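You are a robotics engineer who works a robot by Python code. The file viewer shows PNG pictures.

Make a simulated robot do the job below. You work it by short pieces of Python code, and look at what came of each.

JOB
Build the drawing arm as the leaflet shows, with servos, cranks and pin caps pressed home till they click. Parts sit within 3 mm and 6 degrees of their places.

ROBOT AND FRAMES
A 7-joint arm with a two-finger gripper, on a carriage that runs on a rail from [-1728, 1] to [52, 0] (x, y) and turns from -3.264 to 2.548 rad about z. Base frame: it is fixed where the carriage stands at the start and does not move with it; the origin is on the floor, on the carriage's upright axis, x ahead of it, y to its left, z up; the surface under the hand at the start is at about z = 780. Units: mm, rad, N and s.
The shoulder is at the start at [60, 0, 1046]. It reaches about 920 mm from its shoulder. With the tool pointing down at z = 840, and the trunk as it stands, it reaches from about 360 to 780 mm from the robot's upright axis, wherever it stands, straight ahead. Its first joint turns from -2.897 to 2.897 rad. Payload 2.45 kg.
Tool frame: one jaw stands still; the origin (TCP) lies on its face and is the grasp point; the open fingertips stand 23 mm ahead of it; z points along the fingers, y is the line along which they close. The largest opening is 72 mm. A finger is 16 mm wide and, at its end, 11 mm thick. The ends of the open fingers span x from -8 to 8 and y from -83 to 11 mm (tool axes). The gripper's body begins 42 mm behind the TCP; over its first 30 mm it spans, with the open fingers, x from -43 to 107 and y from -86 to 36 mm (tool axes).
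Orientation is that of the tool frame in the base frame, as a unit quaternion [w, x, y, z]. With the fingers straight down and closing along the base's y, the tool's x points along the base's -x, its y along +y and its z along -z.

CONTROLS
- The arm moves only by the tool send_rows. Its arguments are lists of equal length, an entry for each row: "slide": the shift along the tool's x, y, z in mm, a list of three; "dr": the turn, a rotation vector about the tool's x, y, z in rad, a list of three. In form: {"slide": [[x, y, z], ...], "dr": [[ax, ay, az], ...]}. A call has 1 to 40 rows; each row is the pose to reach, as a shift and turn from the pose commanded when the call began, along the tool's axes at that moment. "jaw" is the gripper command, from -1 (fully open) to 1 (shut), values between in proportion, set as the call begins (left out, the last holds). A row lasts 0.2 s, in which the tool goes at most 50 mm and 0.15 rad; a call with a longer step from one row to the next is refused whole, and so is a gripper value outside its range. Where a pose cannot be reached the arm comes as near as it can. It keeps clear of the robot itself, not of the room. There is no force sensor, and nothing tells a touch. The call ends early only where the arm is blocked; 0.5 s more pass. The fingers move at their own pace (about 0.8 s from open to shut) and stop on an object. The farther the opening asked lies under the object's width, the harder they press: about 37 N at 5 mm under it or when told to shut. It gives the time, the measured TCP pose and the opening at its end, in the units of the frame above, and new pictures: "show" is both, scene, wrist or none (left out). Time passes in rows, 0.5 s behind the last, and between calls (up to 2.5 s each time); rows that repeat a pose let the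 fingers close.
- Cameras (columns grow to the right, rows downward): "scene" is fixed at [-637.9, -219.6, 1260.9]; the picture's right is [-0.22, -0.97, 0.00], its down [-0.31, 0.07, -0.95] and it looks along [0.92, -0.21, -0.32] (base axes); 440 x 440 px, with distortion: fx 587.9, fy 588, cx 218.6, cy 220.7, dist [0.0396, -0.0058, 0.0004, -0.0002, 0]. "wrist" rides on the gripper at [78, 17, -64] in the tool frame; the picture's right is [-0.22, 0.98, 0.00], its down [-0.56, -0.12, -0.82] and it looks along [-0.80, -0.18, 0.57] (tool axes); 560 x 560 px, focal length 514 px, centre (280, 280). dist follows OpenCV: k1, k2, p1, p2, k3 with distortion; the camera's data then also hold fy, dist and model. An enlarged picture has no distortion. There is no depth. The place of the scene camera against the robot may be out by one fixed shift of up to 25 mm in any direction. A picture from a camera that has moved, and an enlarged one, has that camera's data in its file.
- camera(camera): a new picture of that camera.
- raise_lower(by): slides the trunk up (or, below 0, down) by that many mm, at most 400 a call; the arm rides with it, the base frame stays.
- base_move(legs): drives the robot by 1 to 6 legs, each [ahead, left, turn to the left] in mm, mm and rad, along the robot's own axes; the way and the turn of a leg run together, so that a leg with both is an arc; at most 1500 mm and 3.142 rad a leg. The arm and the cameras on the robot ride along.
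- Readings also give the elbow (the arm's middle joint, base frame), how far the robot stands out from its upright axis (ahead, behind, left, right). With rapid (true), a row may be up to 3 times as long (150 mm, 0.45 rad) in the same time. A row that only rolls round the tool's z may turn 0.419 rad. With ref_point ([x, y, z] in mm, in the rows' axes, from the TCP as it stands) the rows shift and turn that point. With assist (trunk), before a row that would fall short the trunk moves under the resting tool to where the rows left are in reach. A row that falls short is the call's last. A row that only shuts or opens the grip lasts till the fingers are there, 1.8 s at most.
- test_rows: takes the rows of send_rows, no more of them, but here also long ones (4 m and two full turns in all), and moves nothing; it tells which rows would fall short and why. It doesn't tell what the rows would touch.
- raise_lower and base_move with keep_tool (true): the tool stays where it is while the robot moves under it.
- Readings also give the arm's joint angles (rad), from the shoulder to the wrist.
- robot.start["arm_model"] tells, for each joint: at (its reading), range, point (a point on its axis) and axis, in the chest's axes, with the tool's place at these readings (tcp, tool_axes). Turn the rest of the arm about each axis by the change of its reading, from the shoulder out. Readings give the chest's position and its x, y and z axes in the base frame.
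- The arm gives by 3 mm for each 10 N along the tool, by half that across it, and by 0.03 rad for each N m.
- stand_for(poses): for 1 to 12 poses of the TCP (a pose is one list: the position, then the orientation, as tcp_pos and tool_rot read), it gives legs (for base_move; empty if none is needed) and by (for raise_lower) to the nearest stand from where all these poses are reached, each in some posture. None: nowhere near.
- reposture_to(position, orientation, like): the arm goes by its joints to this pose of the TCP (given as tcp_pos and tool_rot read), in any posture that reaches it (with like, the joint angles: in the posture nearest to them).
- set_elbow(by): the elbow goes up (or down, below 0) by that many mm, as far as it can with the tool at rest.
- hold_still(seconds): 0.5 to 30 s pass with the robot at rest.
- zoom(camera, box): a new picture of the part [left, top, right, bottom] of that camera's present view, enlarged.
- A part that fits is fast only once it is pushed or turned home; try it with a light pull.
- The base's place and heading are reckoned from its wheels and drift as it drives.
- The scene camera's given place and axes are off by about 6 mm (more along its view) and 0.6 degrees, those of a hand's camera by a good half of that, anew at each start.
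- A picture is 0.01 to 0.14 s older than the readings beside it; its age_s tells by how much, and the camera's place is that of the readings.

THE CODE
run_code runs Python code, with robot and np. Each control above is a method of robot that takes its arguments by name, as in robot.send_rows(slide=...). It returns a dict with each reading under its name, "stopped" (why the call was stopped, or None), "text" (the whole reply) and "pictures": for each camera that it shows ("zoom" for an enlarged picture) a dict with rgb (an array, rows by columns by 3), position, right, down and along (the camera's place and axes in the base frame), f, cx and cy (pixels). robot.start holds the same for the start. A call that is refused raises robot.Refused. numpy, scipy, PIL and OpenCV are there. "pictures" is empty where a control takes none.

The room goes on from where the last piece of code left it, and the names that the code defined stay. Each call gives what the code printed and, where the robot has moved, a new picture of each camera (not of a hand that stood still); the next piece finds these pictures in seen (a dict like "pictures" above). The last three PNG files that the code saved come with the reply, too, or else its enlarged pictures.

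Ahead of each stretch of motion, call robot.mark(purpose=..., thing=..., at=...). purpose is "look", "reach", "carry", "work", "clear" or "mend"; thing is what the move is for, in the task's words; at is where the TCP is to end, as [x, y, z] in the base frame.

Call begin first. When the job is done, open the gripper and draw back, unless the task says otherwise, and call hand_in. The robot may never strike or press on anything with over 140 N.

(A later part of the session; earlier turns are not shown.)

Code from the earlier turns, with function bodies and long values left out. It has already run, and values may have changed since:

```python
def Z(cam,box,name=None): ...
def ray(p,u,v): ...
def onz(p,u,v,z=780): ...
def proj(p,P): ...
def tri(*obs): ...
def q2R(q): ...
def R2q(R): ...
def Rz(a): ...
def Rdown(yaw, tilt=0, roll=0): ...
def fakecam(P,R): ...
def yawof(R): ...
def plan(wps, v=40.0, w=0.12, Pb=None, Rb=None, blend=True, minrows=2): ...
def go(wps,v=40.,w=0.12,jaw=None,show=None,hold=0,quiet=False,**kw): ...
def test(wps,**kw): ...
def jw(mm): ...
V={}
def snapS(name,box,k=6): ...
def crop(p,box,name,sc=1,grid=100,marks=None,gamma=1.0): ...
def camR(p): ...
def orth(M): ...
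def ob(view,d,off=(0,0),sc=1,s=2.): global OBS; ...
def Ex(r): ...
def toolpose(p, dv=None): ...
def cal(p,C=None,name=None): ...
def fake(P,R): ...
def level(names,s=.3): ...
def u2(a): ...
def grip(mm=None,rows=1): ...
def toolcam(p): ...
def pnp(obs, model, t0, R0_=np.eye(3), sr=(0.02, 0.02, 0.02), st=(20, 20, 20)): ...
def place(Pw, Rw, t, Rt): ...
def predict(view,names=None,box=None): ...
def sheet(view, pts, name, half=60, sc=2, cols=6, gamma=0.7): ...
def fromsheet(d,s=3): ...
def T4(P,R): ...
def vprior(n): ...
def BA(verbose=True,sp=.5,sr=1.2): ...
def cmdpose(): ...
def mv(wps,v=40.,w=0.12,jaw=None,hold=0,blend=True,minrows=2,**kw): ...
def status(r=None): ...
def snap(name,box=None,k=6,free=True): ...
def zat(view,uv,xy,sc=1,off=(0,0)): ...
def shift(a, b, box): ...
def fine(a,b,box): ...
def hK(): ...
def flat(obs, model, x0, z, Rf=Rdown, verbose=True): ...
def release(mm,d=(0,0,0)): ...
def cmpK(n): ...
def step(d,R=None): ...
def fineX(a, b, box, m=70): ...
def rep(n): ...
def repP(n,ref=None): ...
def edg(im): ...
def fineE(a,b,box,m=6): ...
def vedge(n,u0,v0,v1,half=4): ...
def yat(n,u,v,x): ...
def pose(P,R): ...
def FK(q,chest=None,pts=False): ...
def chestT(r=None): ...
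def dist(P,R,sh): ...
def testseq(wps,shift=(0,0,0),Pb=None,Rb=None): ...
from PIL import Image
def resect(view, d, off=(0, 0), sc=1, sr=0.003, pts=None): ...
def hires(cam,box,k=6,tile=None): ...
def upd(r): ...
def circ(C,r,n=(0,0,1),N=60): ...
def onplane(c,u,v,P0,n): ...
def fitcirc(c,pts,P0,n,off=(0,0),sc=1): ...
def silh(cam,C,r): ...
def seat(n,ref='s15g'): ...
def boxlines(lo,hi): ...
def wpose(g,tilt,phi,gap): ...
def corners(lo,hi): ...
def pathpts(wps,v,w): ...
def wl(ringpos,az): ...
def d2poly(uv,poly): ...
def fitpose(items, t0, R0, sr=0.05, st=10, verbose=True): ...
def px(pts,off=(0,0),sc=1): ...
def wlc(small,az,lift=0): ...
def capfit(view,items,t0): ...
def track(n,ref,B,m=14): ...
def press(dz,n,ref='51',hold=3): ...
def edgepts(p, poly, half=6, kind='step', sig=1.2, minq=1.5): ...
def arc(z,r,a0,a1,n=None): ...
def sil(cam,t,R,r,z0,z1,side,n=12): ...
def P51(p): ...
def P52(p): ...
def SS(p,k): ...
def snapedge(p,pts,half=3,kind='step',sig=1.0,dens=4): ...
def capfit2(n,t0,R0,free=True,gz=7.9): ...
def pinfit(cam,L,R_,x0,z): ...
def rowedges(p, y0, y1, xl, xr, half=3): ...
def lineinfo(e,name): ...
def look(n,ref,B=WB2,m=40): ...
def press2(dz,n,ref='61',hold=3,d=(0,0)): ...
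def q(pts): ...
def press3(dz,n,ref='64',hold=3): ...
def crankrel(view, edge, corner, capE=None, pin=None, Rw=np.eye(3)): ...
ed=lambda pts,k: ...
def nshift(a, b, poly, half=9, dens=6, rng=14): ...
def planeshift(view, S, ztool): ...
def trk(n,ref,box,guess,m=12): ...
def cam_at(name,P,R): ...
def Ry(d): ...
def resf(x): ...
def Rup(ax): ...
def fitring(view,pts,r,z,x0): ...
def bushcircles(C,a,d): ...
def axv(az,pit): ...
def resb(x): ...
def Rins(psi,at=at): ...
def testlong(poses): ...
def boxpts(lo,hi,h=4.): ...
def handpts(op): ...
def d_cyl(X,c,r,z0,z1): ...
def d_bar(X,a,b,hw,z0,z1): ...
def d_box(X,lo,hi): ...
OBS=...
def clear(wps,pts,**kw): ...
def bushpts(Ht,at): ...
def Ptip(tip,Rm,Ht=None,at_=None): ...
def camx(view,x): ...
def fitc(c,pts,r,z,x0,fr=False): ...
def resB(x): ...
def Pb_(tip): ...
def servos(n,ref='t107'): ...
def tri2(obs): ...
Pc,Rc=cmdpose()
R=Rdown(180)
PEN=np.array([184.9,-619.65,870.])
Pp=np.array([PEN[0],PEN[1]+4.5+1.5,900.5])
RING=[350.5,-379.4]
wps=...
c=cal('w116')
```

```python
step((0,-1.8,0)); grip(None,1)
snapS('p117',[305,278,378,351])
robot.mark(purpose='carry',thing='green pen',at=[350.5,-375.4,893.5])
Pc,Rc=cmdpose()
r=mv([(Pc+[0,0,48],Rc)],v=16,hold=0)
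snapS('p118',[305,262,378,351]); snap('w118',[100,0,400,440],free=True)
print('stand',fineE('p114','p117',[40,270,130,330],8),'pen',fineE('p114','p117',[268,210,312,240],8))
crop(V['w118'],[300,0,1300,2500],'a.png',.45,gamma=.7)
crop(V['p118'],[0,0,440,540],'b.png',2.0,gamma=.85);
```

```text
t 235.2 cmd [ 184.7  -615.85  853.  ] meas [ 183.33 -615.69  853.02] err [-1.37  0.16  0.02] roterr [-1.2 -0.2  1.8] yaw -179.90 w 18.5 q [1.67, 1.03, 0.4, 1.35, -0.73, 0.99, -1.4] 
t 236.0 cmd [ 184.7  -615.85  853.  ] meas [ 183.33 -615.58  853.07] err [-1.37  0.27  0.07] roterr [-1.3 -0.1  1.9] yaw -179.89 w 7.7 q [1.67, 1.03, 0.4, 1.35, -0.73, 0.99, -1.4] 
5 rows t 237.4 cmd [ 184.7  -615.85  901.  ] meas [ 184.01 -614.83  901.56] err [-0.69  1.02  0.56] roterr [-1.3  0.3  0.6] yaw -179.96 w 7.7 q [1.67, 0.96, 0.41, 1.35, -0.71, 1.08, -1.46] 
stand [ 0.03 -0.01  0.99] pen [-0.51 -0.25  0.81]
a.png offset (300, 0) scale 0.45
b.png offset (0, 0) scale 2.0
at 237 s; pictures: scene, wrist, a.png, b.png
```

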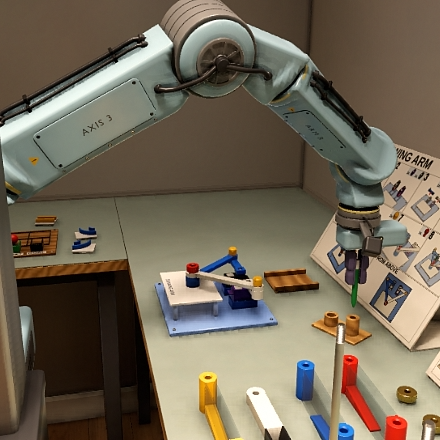

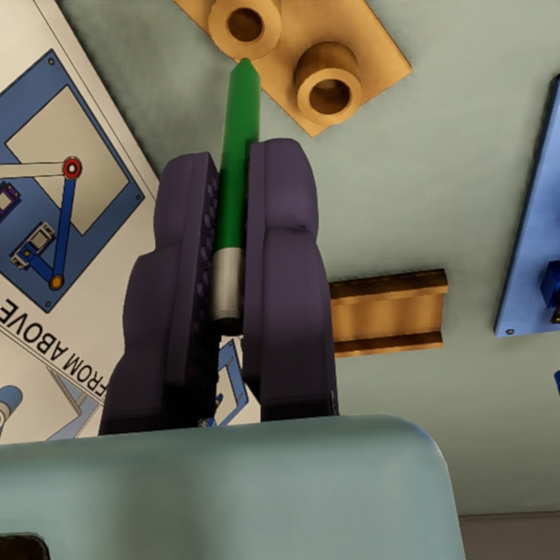

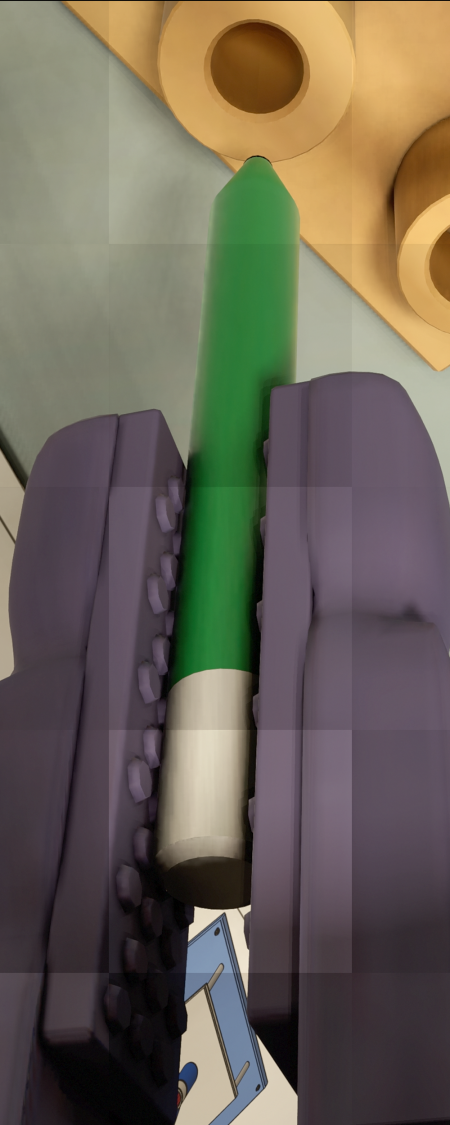

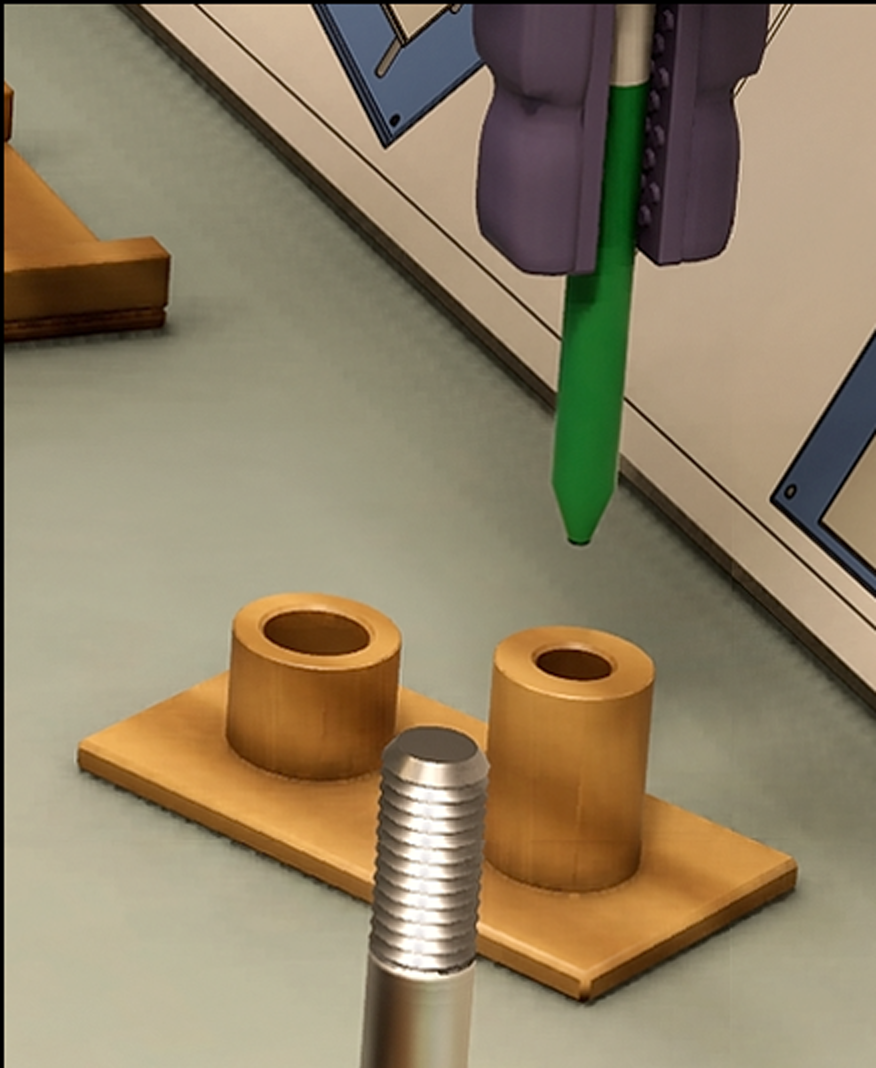

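```python
cs=cal('p118');print('tip by scene',onplane(cs,579/2,541/2,np.array([185.2,0,0]),np.array([1.,0,0])),'cone start',onplane(cs,584/2,484/2,np.array([185.2,0,0]),np.array([1.,0,0])))
ct=toolcam('w118');u,v=258/.45+300,164/.45
for xx in (-0.5,0,.5): print('tip in tool',onplane(ct,u,v,np.array([xx,0,0.]),np.array([1.,0,0])))
ax_=[np.array([0.1,-4.0,z_]) for z_ in (-17,-2.2,60,69)]
crop(V['w118'],[600,250,1100,850],'a.png',2,gamma=.7,marks=[proj(ct,circ((0.1,-4.0,60.5),4.5)),proj(ct,circ((0.1,-4.0,69),1.3))])
crop(V['w118'],[600,1400,1100,2100],'b.png',1.5,gamma=.7,marks=[proj(ct,circ((0.1,-4.0,-2.2),4.5)),proj(ct,circ((0.1,-4.0,-17),3.7))])
PTIP=np.array([0.1,-4.0,69.])
penpts=np.vstack([circ(PTIP-[0,0,d],r_,N=12) for d,r_ in((0,1.3),(9,4.5),(20,4.5),(35,4.5))])
Pc,Rc=cmdpose()
Ph=np.array([350.5,-379.4,869.])-R@PTIP
wps=[(Pc+[6,10,38],R),(np.array([270.,-500,958]),R),(Ph+[-6,-8,16],R),(Ph,R)]
OBS.pop('pen',None);clear(wps,np.vstack([handpts(8),penpts]),v=42);print(Ph)
```

```text
tip by scene [ 185.2  -619.17  833.82] cone start [ 185.2  -619.22  842.48]
tip in tool [-0.5  -4.01 68.44]
tip in tool [ 0.   -3.85 67.59]
tip in tool [ 0.5  -3.68 66.74]
a.png offset (600, 250) scale 2
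b.png offset (600, 1400) scale 1.5
11 rows {'wcap': (23.2, 6), 'wlink': (17.5, 10), 'ring': (17.6, 10), 'bush': (5.5, 10)}
[ 350.6 -375.4  938. ]
at 237 s; pictures: a.png, b.png
```

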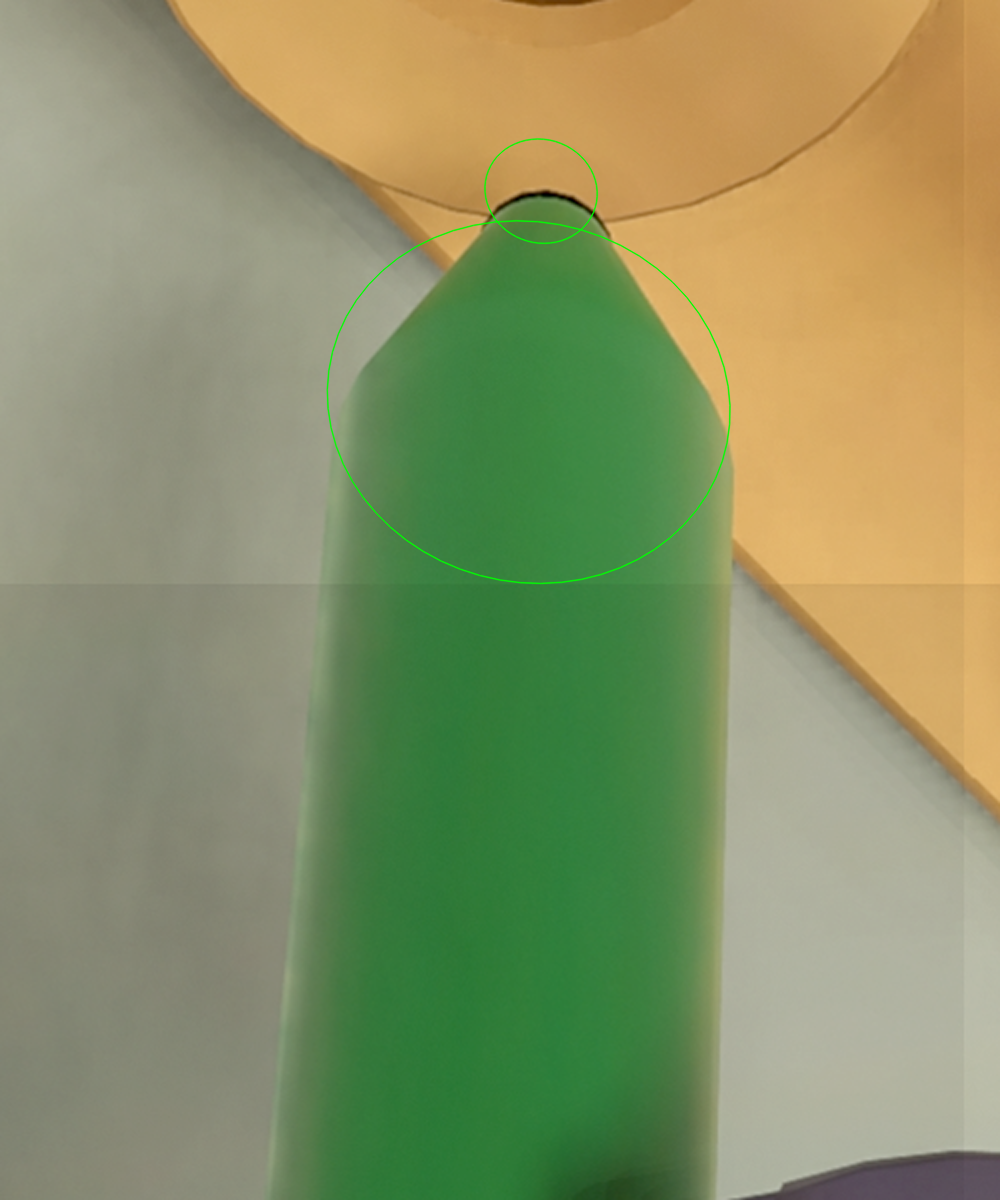

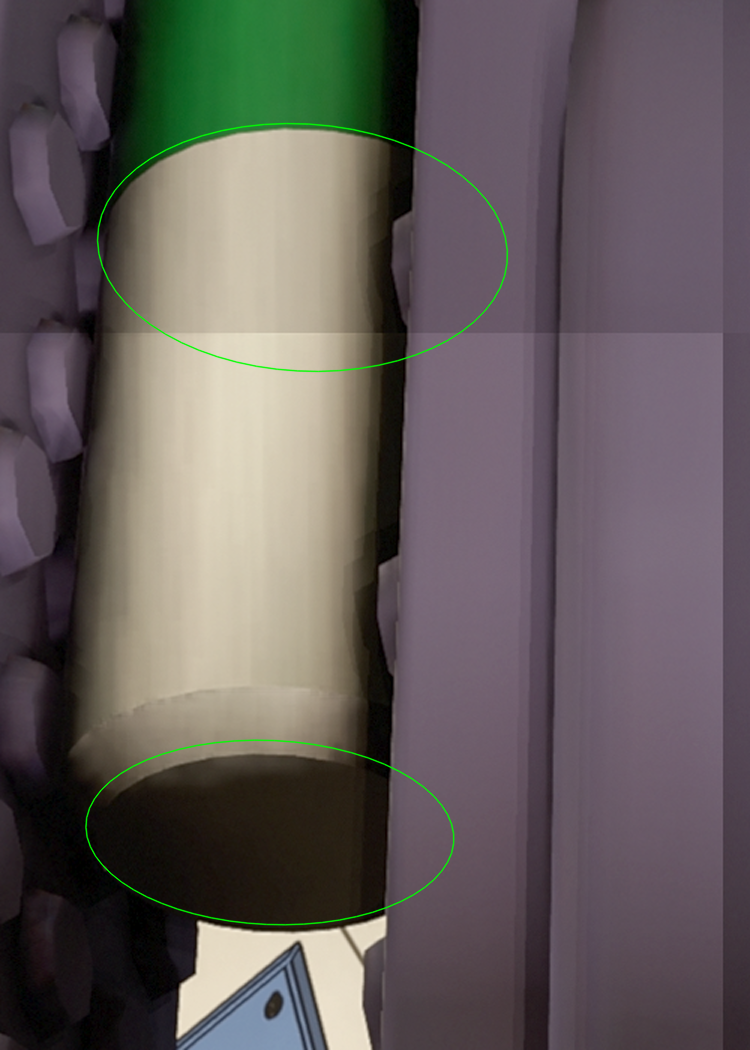

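```python
PTIP=np.array([-0.4,-3.95,67.6])
Ph=np.array([350.3,-379.5,867.5])-R@PTIP
wps=[(Pc+[6,10,36],R),(np.array([270.,-500,957]),R),(Ph+[-6,-8,17],R),(Ph,R)]
robot.mark(purpose='carry',thing='green pen',at=[349.9,-375.5,892.0])
r=mv(wps,v=42,hold=3)
snap('w119',[0,0,560,330],free=True); snapS('t119',[165,215,290,325]); servos('t119')
crop(V['w119'],[0,0,3360,1980],'a.png',.42,gamma=1.0)
crop(V['t119'],[80,180,250,450],'b.png',4,gamma=.9)
crop(V['w119'],[1100,0,1850,700],'c.png',1.6,gamma=.8);
```

```text
14 rows t 240.2 cmd [ 349.9  -375.55  935.1 ] meas [ 348.74 -373.93  934.74] err [-1.16  1.62 -0.36] roterr [-2.4  2.3  0.4] yaw -179.97 w 7.7 q [1.35, 0.59, 0.46, 2.05, -0.64, 0.7, -0.75] 
t119 {'pdots': [-0.01, 0.03, 0.93], 'klabel': [0.0, -0.03, 0.92], 'wpost': [-0.01, -0.04, 1.0], 'bcap': [0.05, 0.01, 0.98]}
a.png offset (0, 0) scale 0.42
b.png offset (80, 180) scale 4
c.png offset (1100, 0) scale 1.6
at 240 s; pictures: scene, wrist, a.png, b.png, c.png
```

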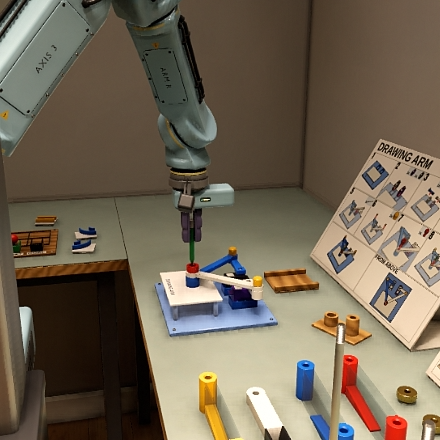

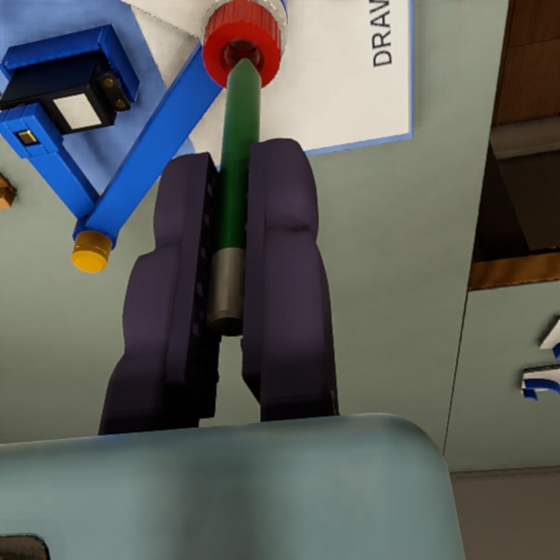

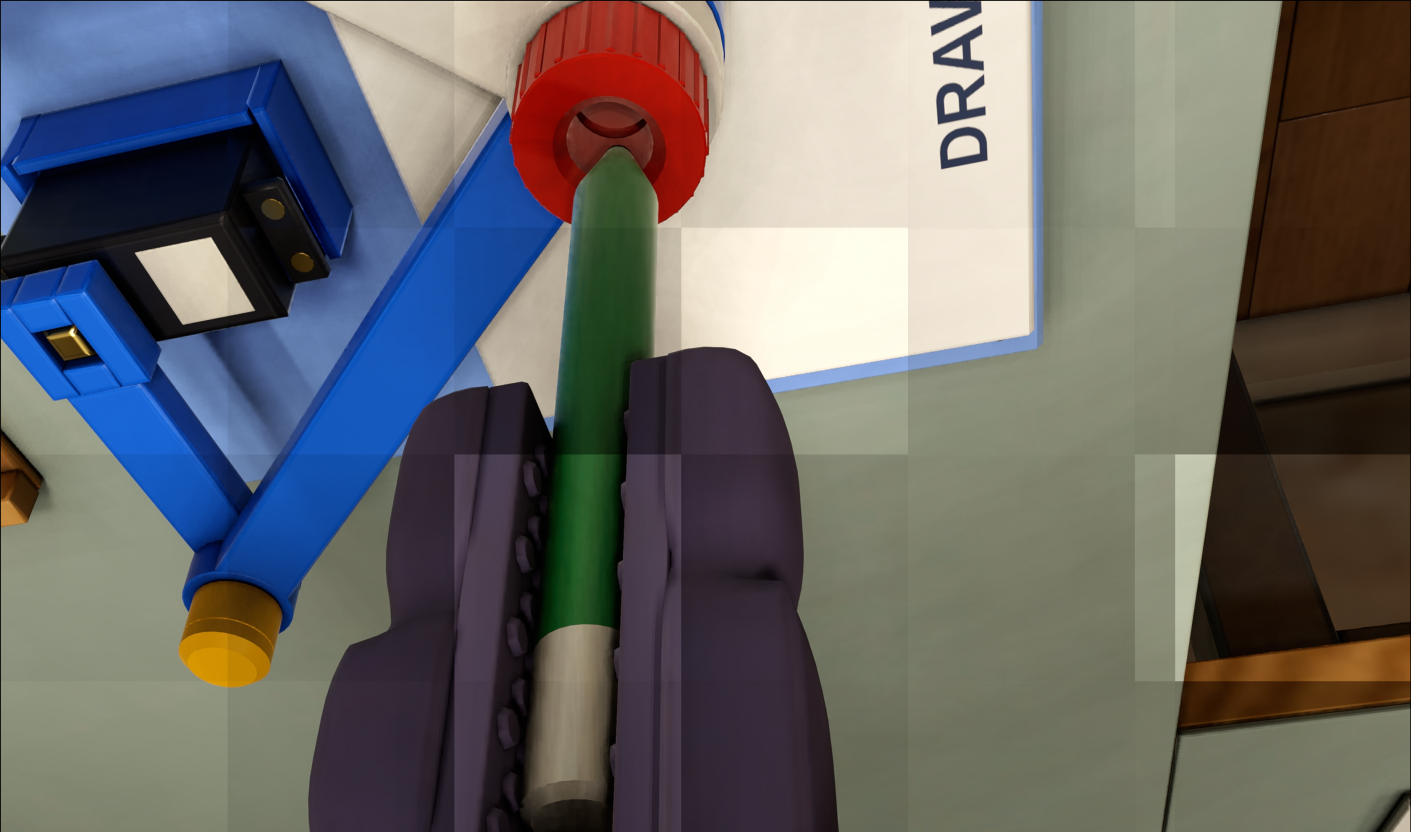

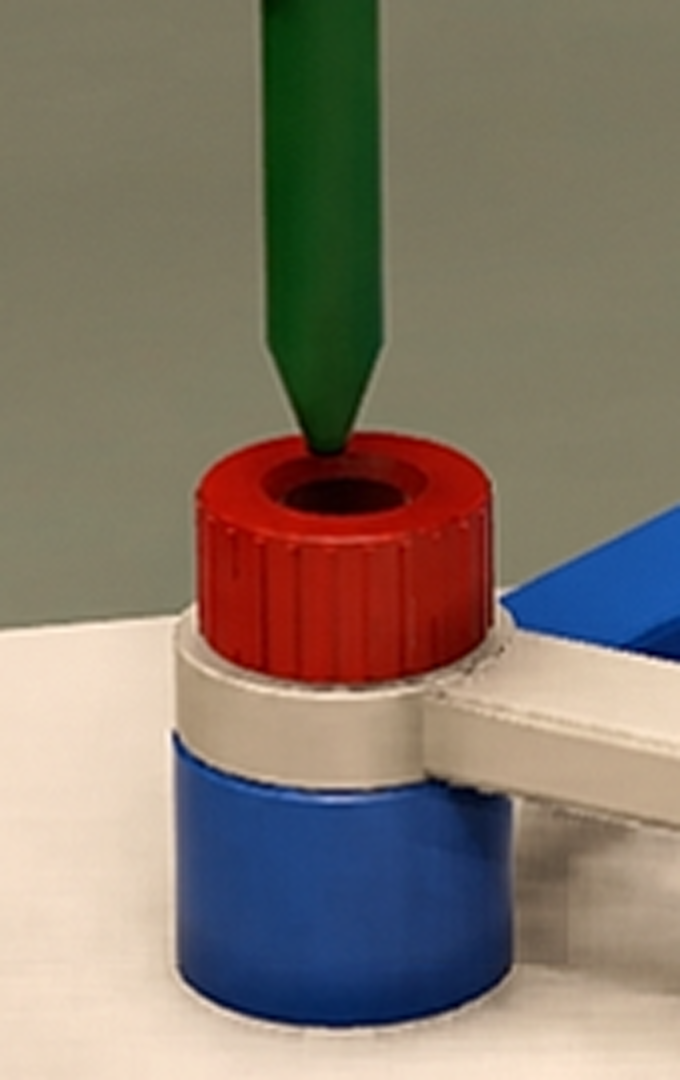

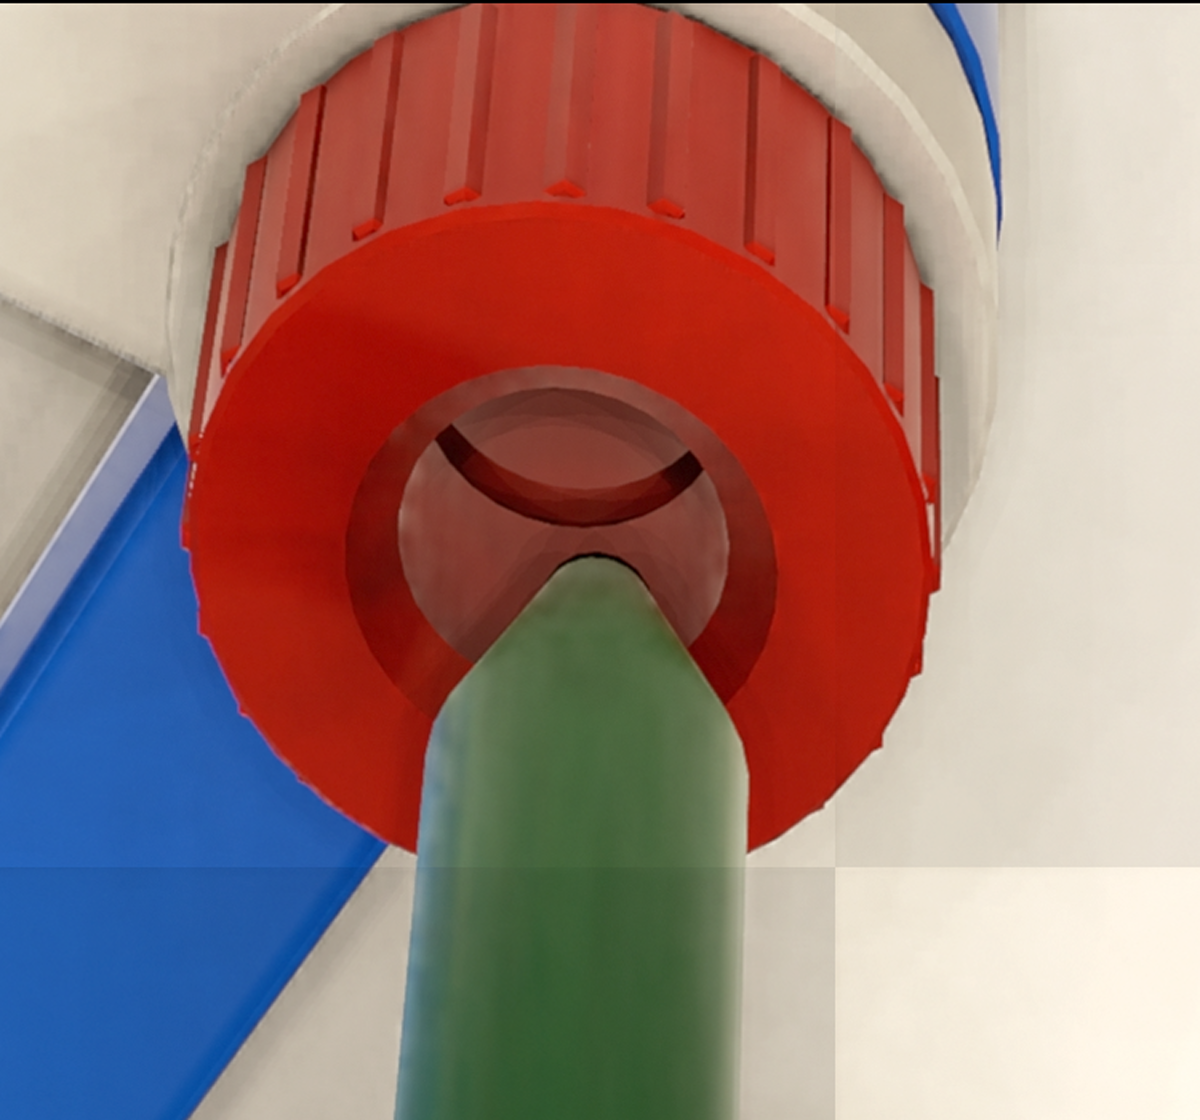

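```python
x=resect('w119',{'Kd1':(302.5,262.5),'Kd2':(273,209),'Kl1':(255,311),'Kl2':(185,324.5),'Kl3':(135,253),'Kl4':(211.5,237.5),'papFL':(1032,333)},sc=.42)
c19=camx('w119',x);o=(1100,0);k=1.6
mouthp=px([(346,550),(365,470),(420,405),(490,372),(555,365),(640,383),(715,432),(765,505),(777,575),(762,650),(735,695),(360,630),(400,695)],o,k)
borep=px([(398,530),(415,465),(460,413),(520,389),(565,387),(640,407),(700,460),(728,535),(720,600),(695,645),(420,610),(465,660)],o,k)
m_=fitc(c19,mouthp,6.36,863.3,(350,-379),True);b_=fitc(c19,borep,4.9,861.8,(350,-379),True);print('mouth',m_,'bore',b_)
tipW=c19['P']+c19['R']@PTIP;print('pen tip (tool model)',tipW,'axis',c19['R']@np.array([-0.3,0.05,84.8])/84.8)
# tip seen by both cameras
cs=cal('t119');o1,d1=ray(cs,80+327/4,180+452/4);o2,d2=ray(c19,1100+597/1.6,600/1.6)
A=np.zeros((3,3));b=np.zeros(3)
for o_,d in((o1,d1),(o2,d2)):
    d=d/np.linalg.norm(d);M_=np.eye(3)-np.outer(d,d);A+=M_;b+=M_@o_
print('tip tri',np.linalg.solve(A,b))
o1,d1=ray(cs,80+346/4,180+485/4);o2,d2=ray(c19,*proj(c19,np.array([m_[0][0],m_[0][1],863.3])))
A=np.zeros((3,3));b=np.zeros(3)
for o_,d in((o1,d1),(o2,d2)):
    d=d/np.linalg.norm(d);M_=np.eye(3)-np.outer(d,d);A+=M_;b+=M_@o_
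print('mouth tri',np.linalg.solve(A,b))
Image.fromarray(np.zeros((8,8,3),np.uint8)).save('a.png')
```

```text
shift [ 0.57  0.23 -0.09] rot mrad [ 1.59 -0.79 -3.73] sd [0.39 0.46 0.31] [2.68 2.94 2.27] 
res [ 1. -1.  1.  1.  1. -1. -5.  0.  1.  0. -0. -1. -0.  1.]
true tool [ 349.7  -374.24  934.78] yaw 179.79901194006118
mouth (array([ 351.33, -379.84,    6.42]), np.float64(0.45)) bore (array([ 351.36, -379.83,    4.95]), np.float64(0.41))
pen tip (tool model) [ 350.   -378.23  867.18] axis [ 0. -0. -1.]
tip tri [ 350.81 -378.6   865.98]
mouth tri [ 351.6  -380.09  862.83]
at 240 s; pictures: a.png
```

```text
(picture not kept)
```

```python
Pc,Rc=cmdpose()
r=mv([(Pc+[0.9,-1.4,-3],Rc),(Pc+[0.9,-1.4,-9.0],Rc)],v=4,hold=2)
snap('w120',[0,0,560,330],free=True); snapS('t120',[165,215,290,325]); servos('t120')
crop(V['t120'],[80,180,250,450],'b.png',4,gamma=.9)
crop(V['w120'],[1100,0,1850,800],'c.png',1.4,gamma=.8)
crop(V['w120'],[0,0,3360,1980],'a.png',.42,gamma=1.0);
```

```text
6 rows t 241.5 cmd [ 350.8  -376.95  926.1 ] meas [ 350.71 -376.24  926.41] err [-0.09  0.71  0.31] roterr [-2.9  1.9  0.4] yaw -179.97 w 7.7 q [1.34, 0.61, 0.45, 2.04, -0.65, 0.68, -0.74] 
t120 {'pdots': [-0.02, 0.04, 0.93], 'klabel': [0.01, -0.03, 0.92], 'wpost': [-0.0, -0.04, 1.0], 'bcap': [0.05, 0.01, 0.98]}
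b.png offset (80, 180) scale 4
c.png offset (1100, 0) scale 1.4
a.png offset (0, 0) scale 0.42
at 242 s; pictures: scene, wrist, b.png, c.png, a.png
```

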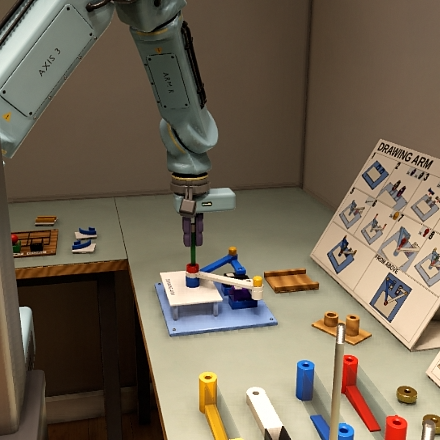

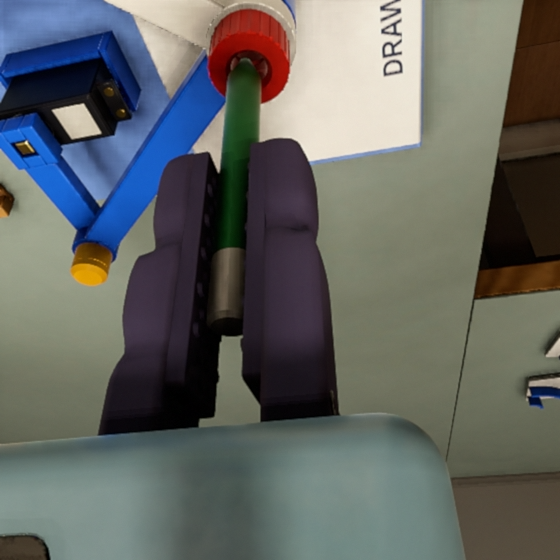

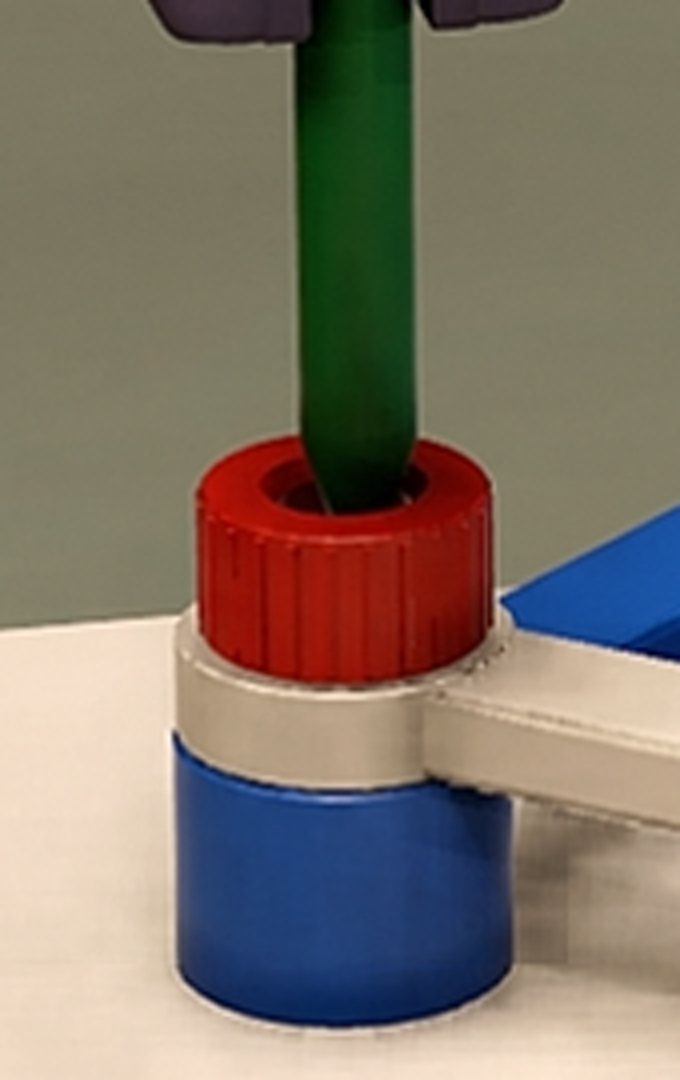

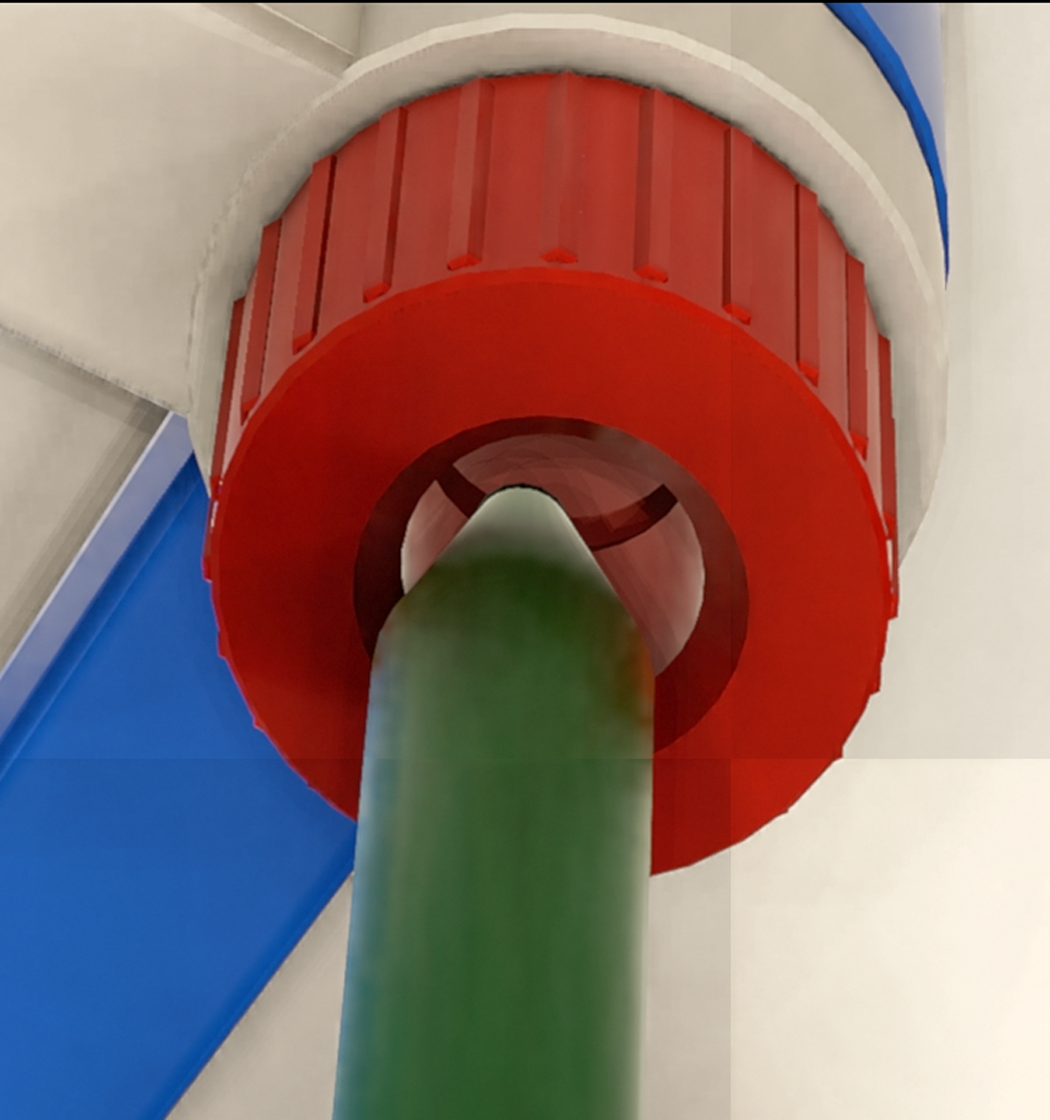

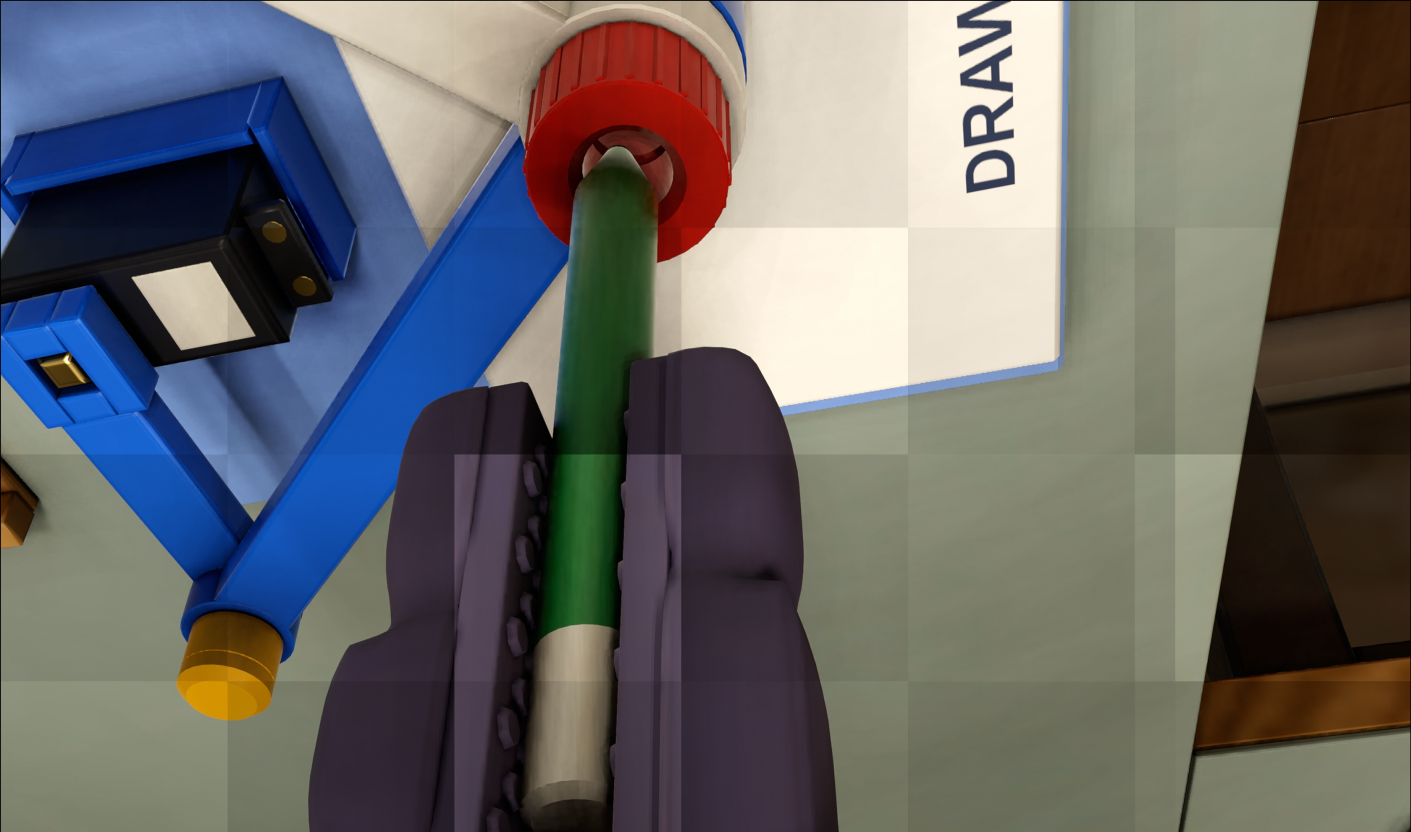

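```python
def tri_c(obs):
    A=np.zeros((3,3));b=np.zeros(3)
    for c_,uv in obs:
        o_,d=ray(c_,*uv);d=d/np.linalg.norm(d);M_=np.eye(3)-np.outer(d,d);A+=M_;b+=M_@o_
    return np.linalg.solve(A,b)
x=resect('w120',{'Kd1':(304.5,286),'Kd2':(274.5,232),'Kl1':(255.5,336),'Kl2':(182.5,350),'Kl3':(131,277.5),'Kl4':(210.5,261),'papFL':(1058,358)},sc=.42)
c20=camx('w120',x);o=(1100,0);k=1.4
m_=fitc(c20,px([(354,595),(370,520),(420,455),(480,424),(545,416),(620,431),(690,478),(735,540),(748,600),(735,675),(695,728),(660,750),(368,660)],o,k),6.42,863.3,(350,-379));print('mouth',m_)
PT2=np.linalg.inv(c19['R'])@(np.array([350.81,-378.6,865.98])-np.array([.25,-.25,-.45])-c19['P']);print(PT2)
print('tip',c20['P']+c20['R']@PT2,'tip (first model)',c20['P']+c20['R']@PTIP)
print('scene shift',trk('t120','t119',[144,200,178,290],(8,0),m=6))
Image.fromarray(np.zeros((8,8,3),np.uint8)).save('a.png')
```

```text
shift [ 0.52 -0.57 -0.46] rot mrad [ 2.01 -0.61 -3.92] sd [0.36 0.45 0.29] [2.71 2.92 2.32] 
res [ 1. -1.  0. -0.  1. -0. -4. -0.  1. -0. -1.  0. -0.  1.]
true tool [ 351.26 -377.05  925.85] yaw 179.78816557015423
mouth (array([ 351.56, -379.93]), np.float64(0.95))
[-0.96 -4.07 68.35]
tip [ 352.12 -381.15  857.5 ] tip (first model) [ 351.55 -381.03  858.25]
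scene shift [ 8.   -6.    0.77]
at 242 s; pictures: a.png
```

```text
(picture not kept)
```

```python
Pc,Rc=cmdpose()
r=mv([(Pc+[-0.3,0.8,-2.2],Rc)],v=2,hold=1)
snap('w121',[0,0,560,330],free=True); snapS('t121',[165,215,290,325]); servos('t121')
crop(V['t121'],[80,180,250,450],'b.png',4,gamma=.9)
crop(V['w121'],[1100,0,1850,800],'c.png',1.4,gamma=.8);
```

```text
4 rows t 242.4 cmd [ 350.5  -376.15  923.9 ] meas [ 350.08 -375.85  923.91] err [-0.42  0.3   0.01] roterr [-1.7  2.9  0.7] yaw -179.96 w 7.7 q [1.34, 0.61, 0.44, 2.05, -0.65, 0.67, -0.73] 
t121 {'pdots': [-0.01, 0.03, 0.93], 'klabel': [0.0, -0.03, 0.92], 'wpost': [0.0, -0.04, 1.0], 'bcap': [0.05, 0.01, 0.98]}
b.png offset (80, 180) scale 4
c.png offset (1100, 0) scale 1.4
at 242 s; pictures: scene, wrist, b.png, c.png
```

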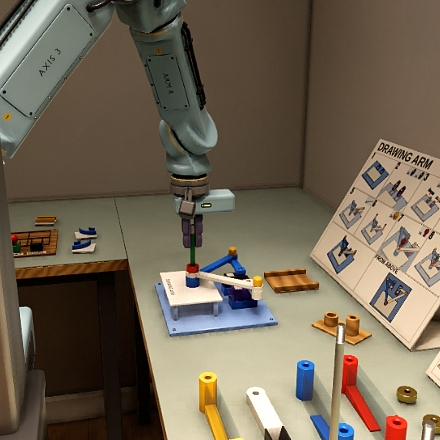

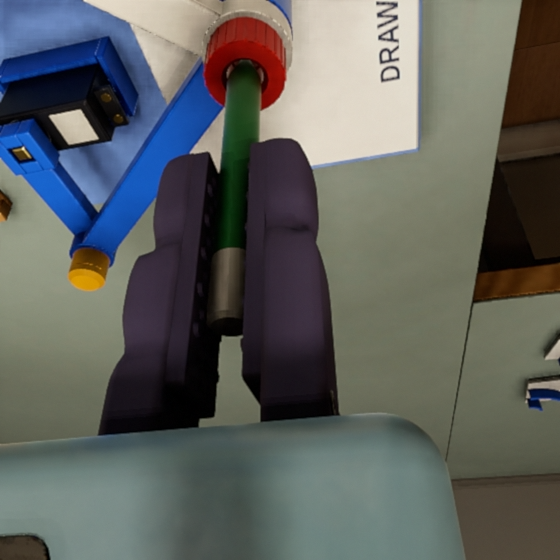

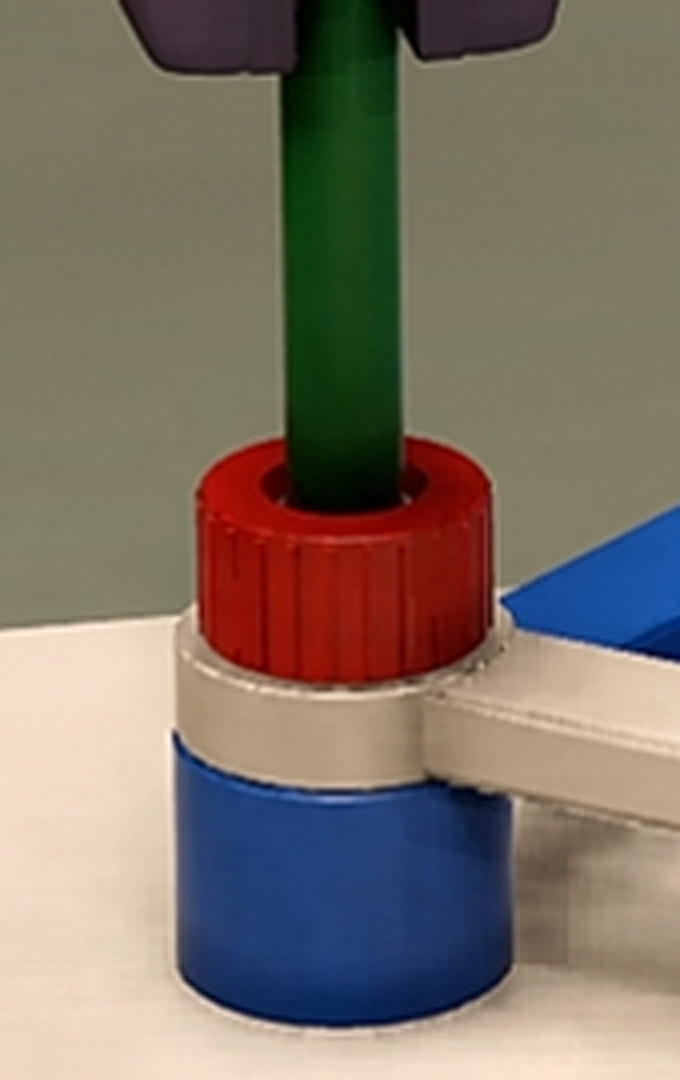

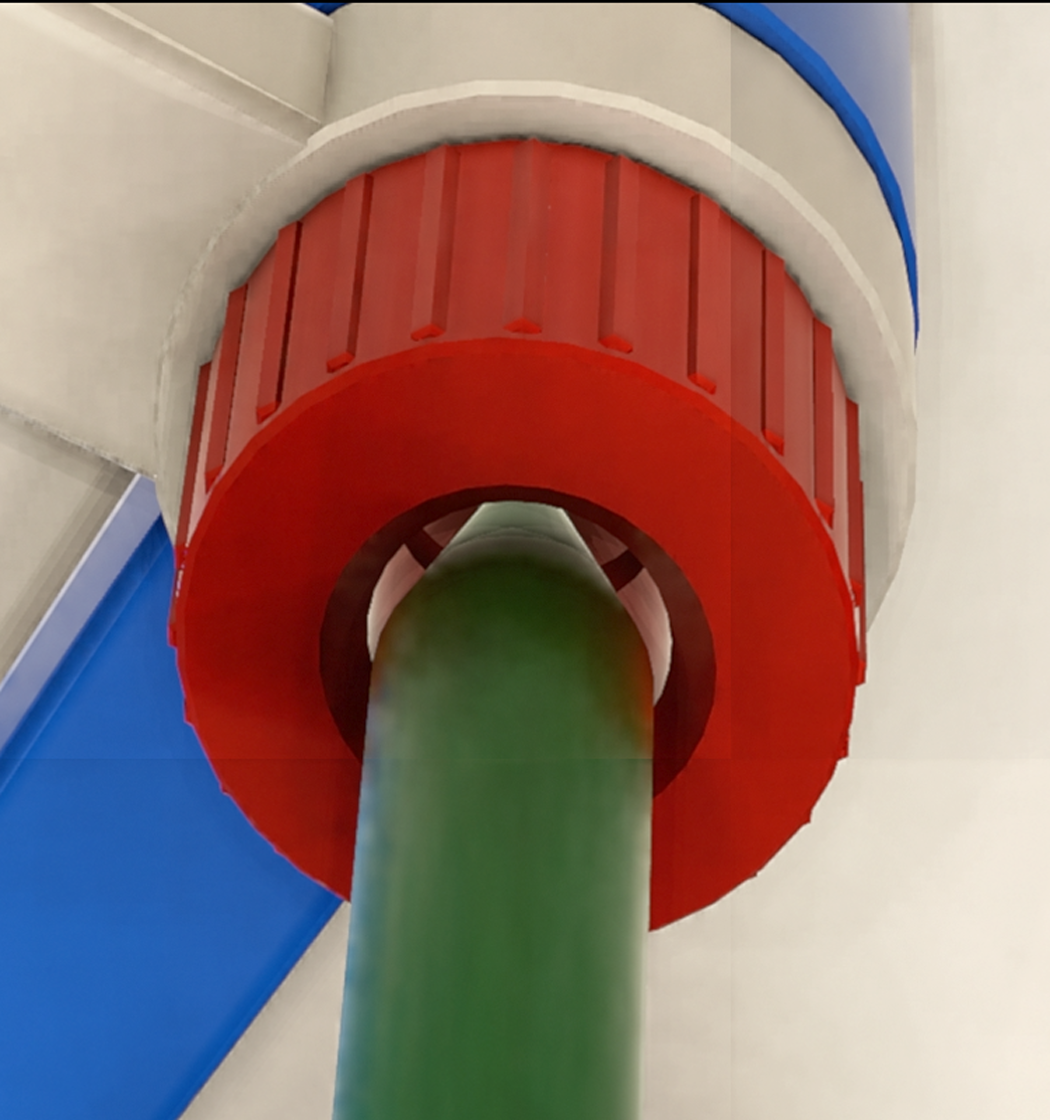

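```python
Pc,Rc=cmdpose()
r=mv([(Pc+[0.1,0.1,-14],Rc)],v=4.5,hold=0)
snap('w122',[0,0,560,330],free=True); snapS('t122',[165,215,290,325]); servos('t122')
print('bush',fineE('t121','t122',[126,310,206,350],8),'boss',fineE('t121','t122',[122,405,210,442],8))
crop(V['t122'],[80,180,250,450],'b.png',4,gamma=.9)
crop(V['w122'],[1100,100,1850,900],'c.png',1.4,gamma=.8);
```

```text
5 rows t 243.7 cmd [ 350.6  -376.05  909.9 ] meas [ 350.55 -375.61  909.6 ] err [-0.05  0.44 -0.3 ] roterr [-3.7  2.4  1.9] yaw -179.89 w 7.7 q [1.32, 0.64, 0.42, 2.05, -0.66, 0.63, -0.7] 
t122 {'pdots': [-0.02, 0.04, 0.93], 'klabel': [0.01, -0.03, 0.92], 'wpost': [0.01, -0.04, 1.0], 'bcap': [0.04, 0.02, 0.98]}
bush [ 0.33 -0.5   0.85] boss [-0.01 -0.01  1.  ]
b.png offset (80, 180) scale 4
c.png offset (1100, 100) scale 1.4
at 244 s; pictures: scene, wrist, b.png, c.png
```

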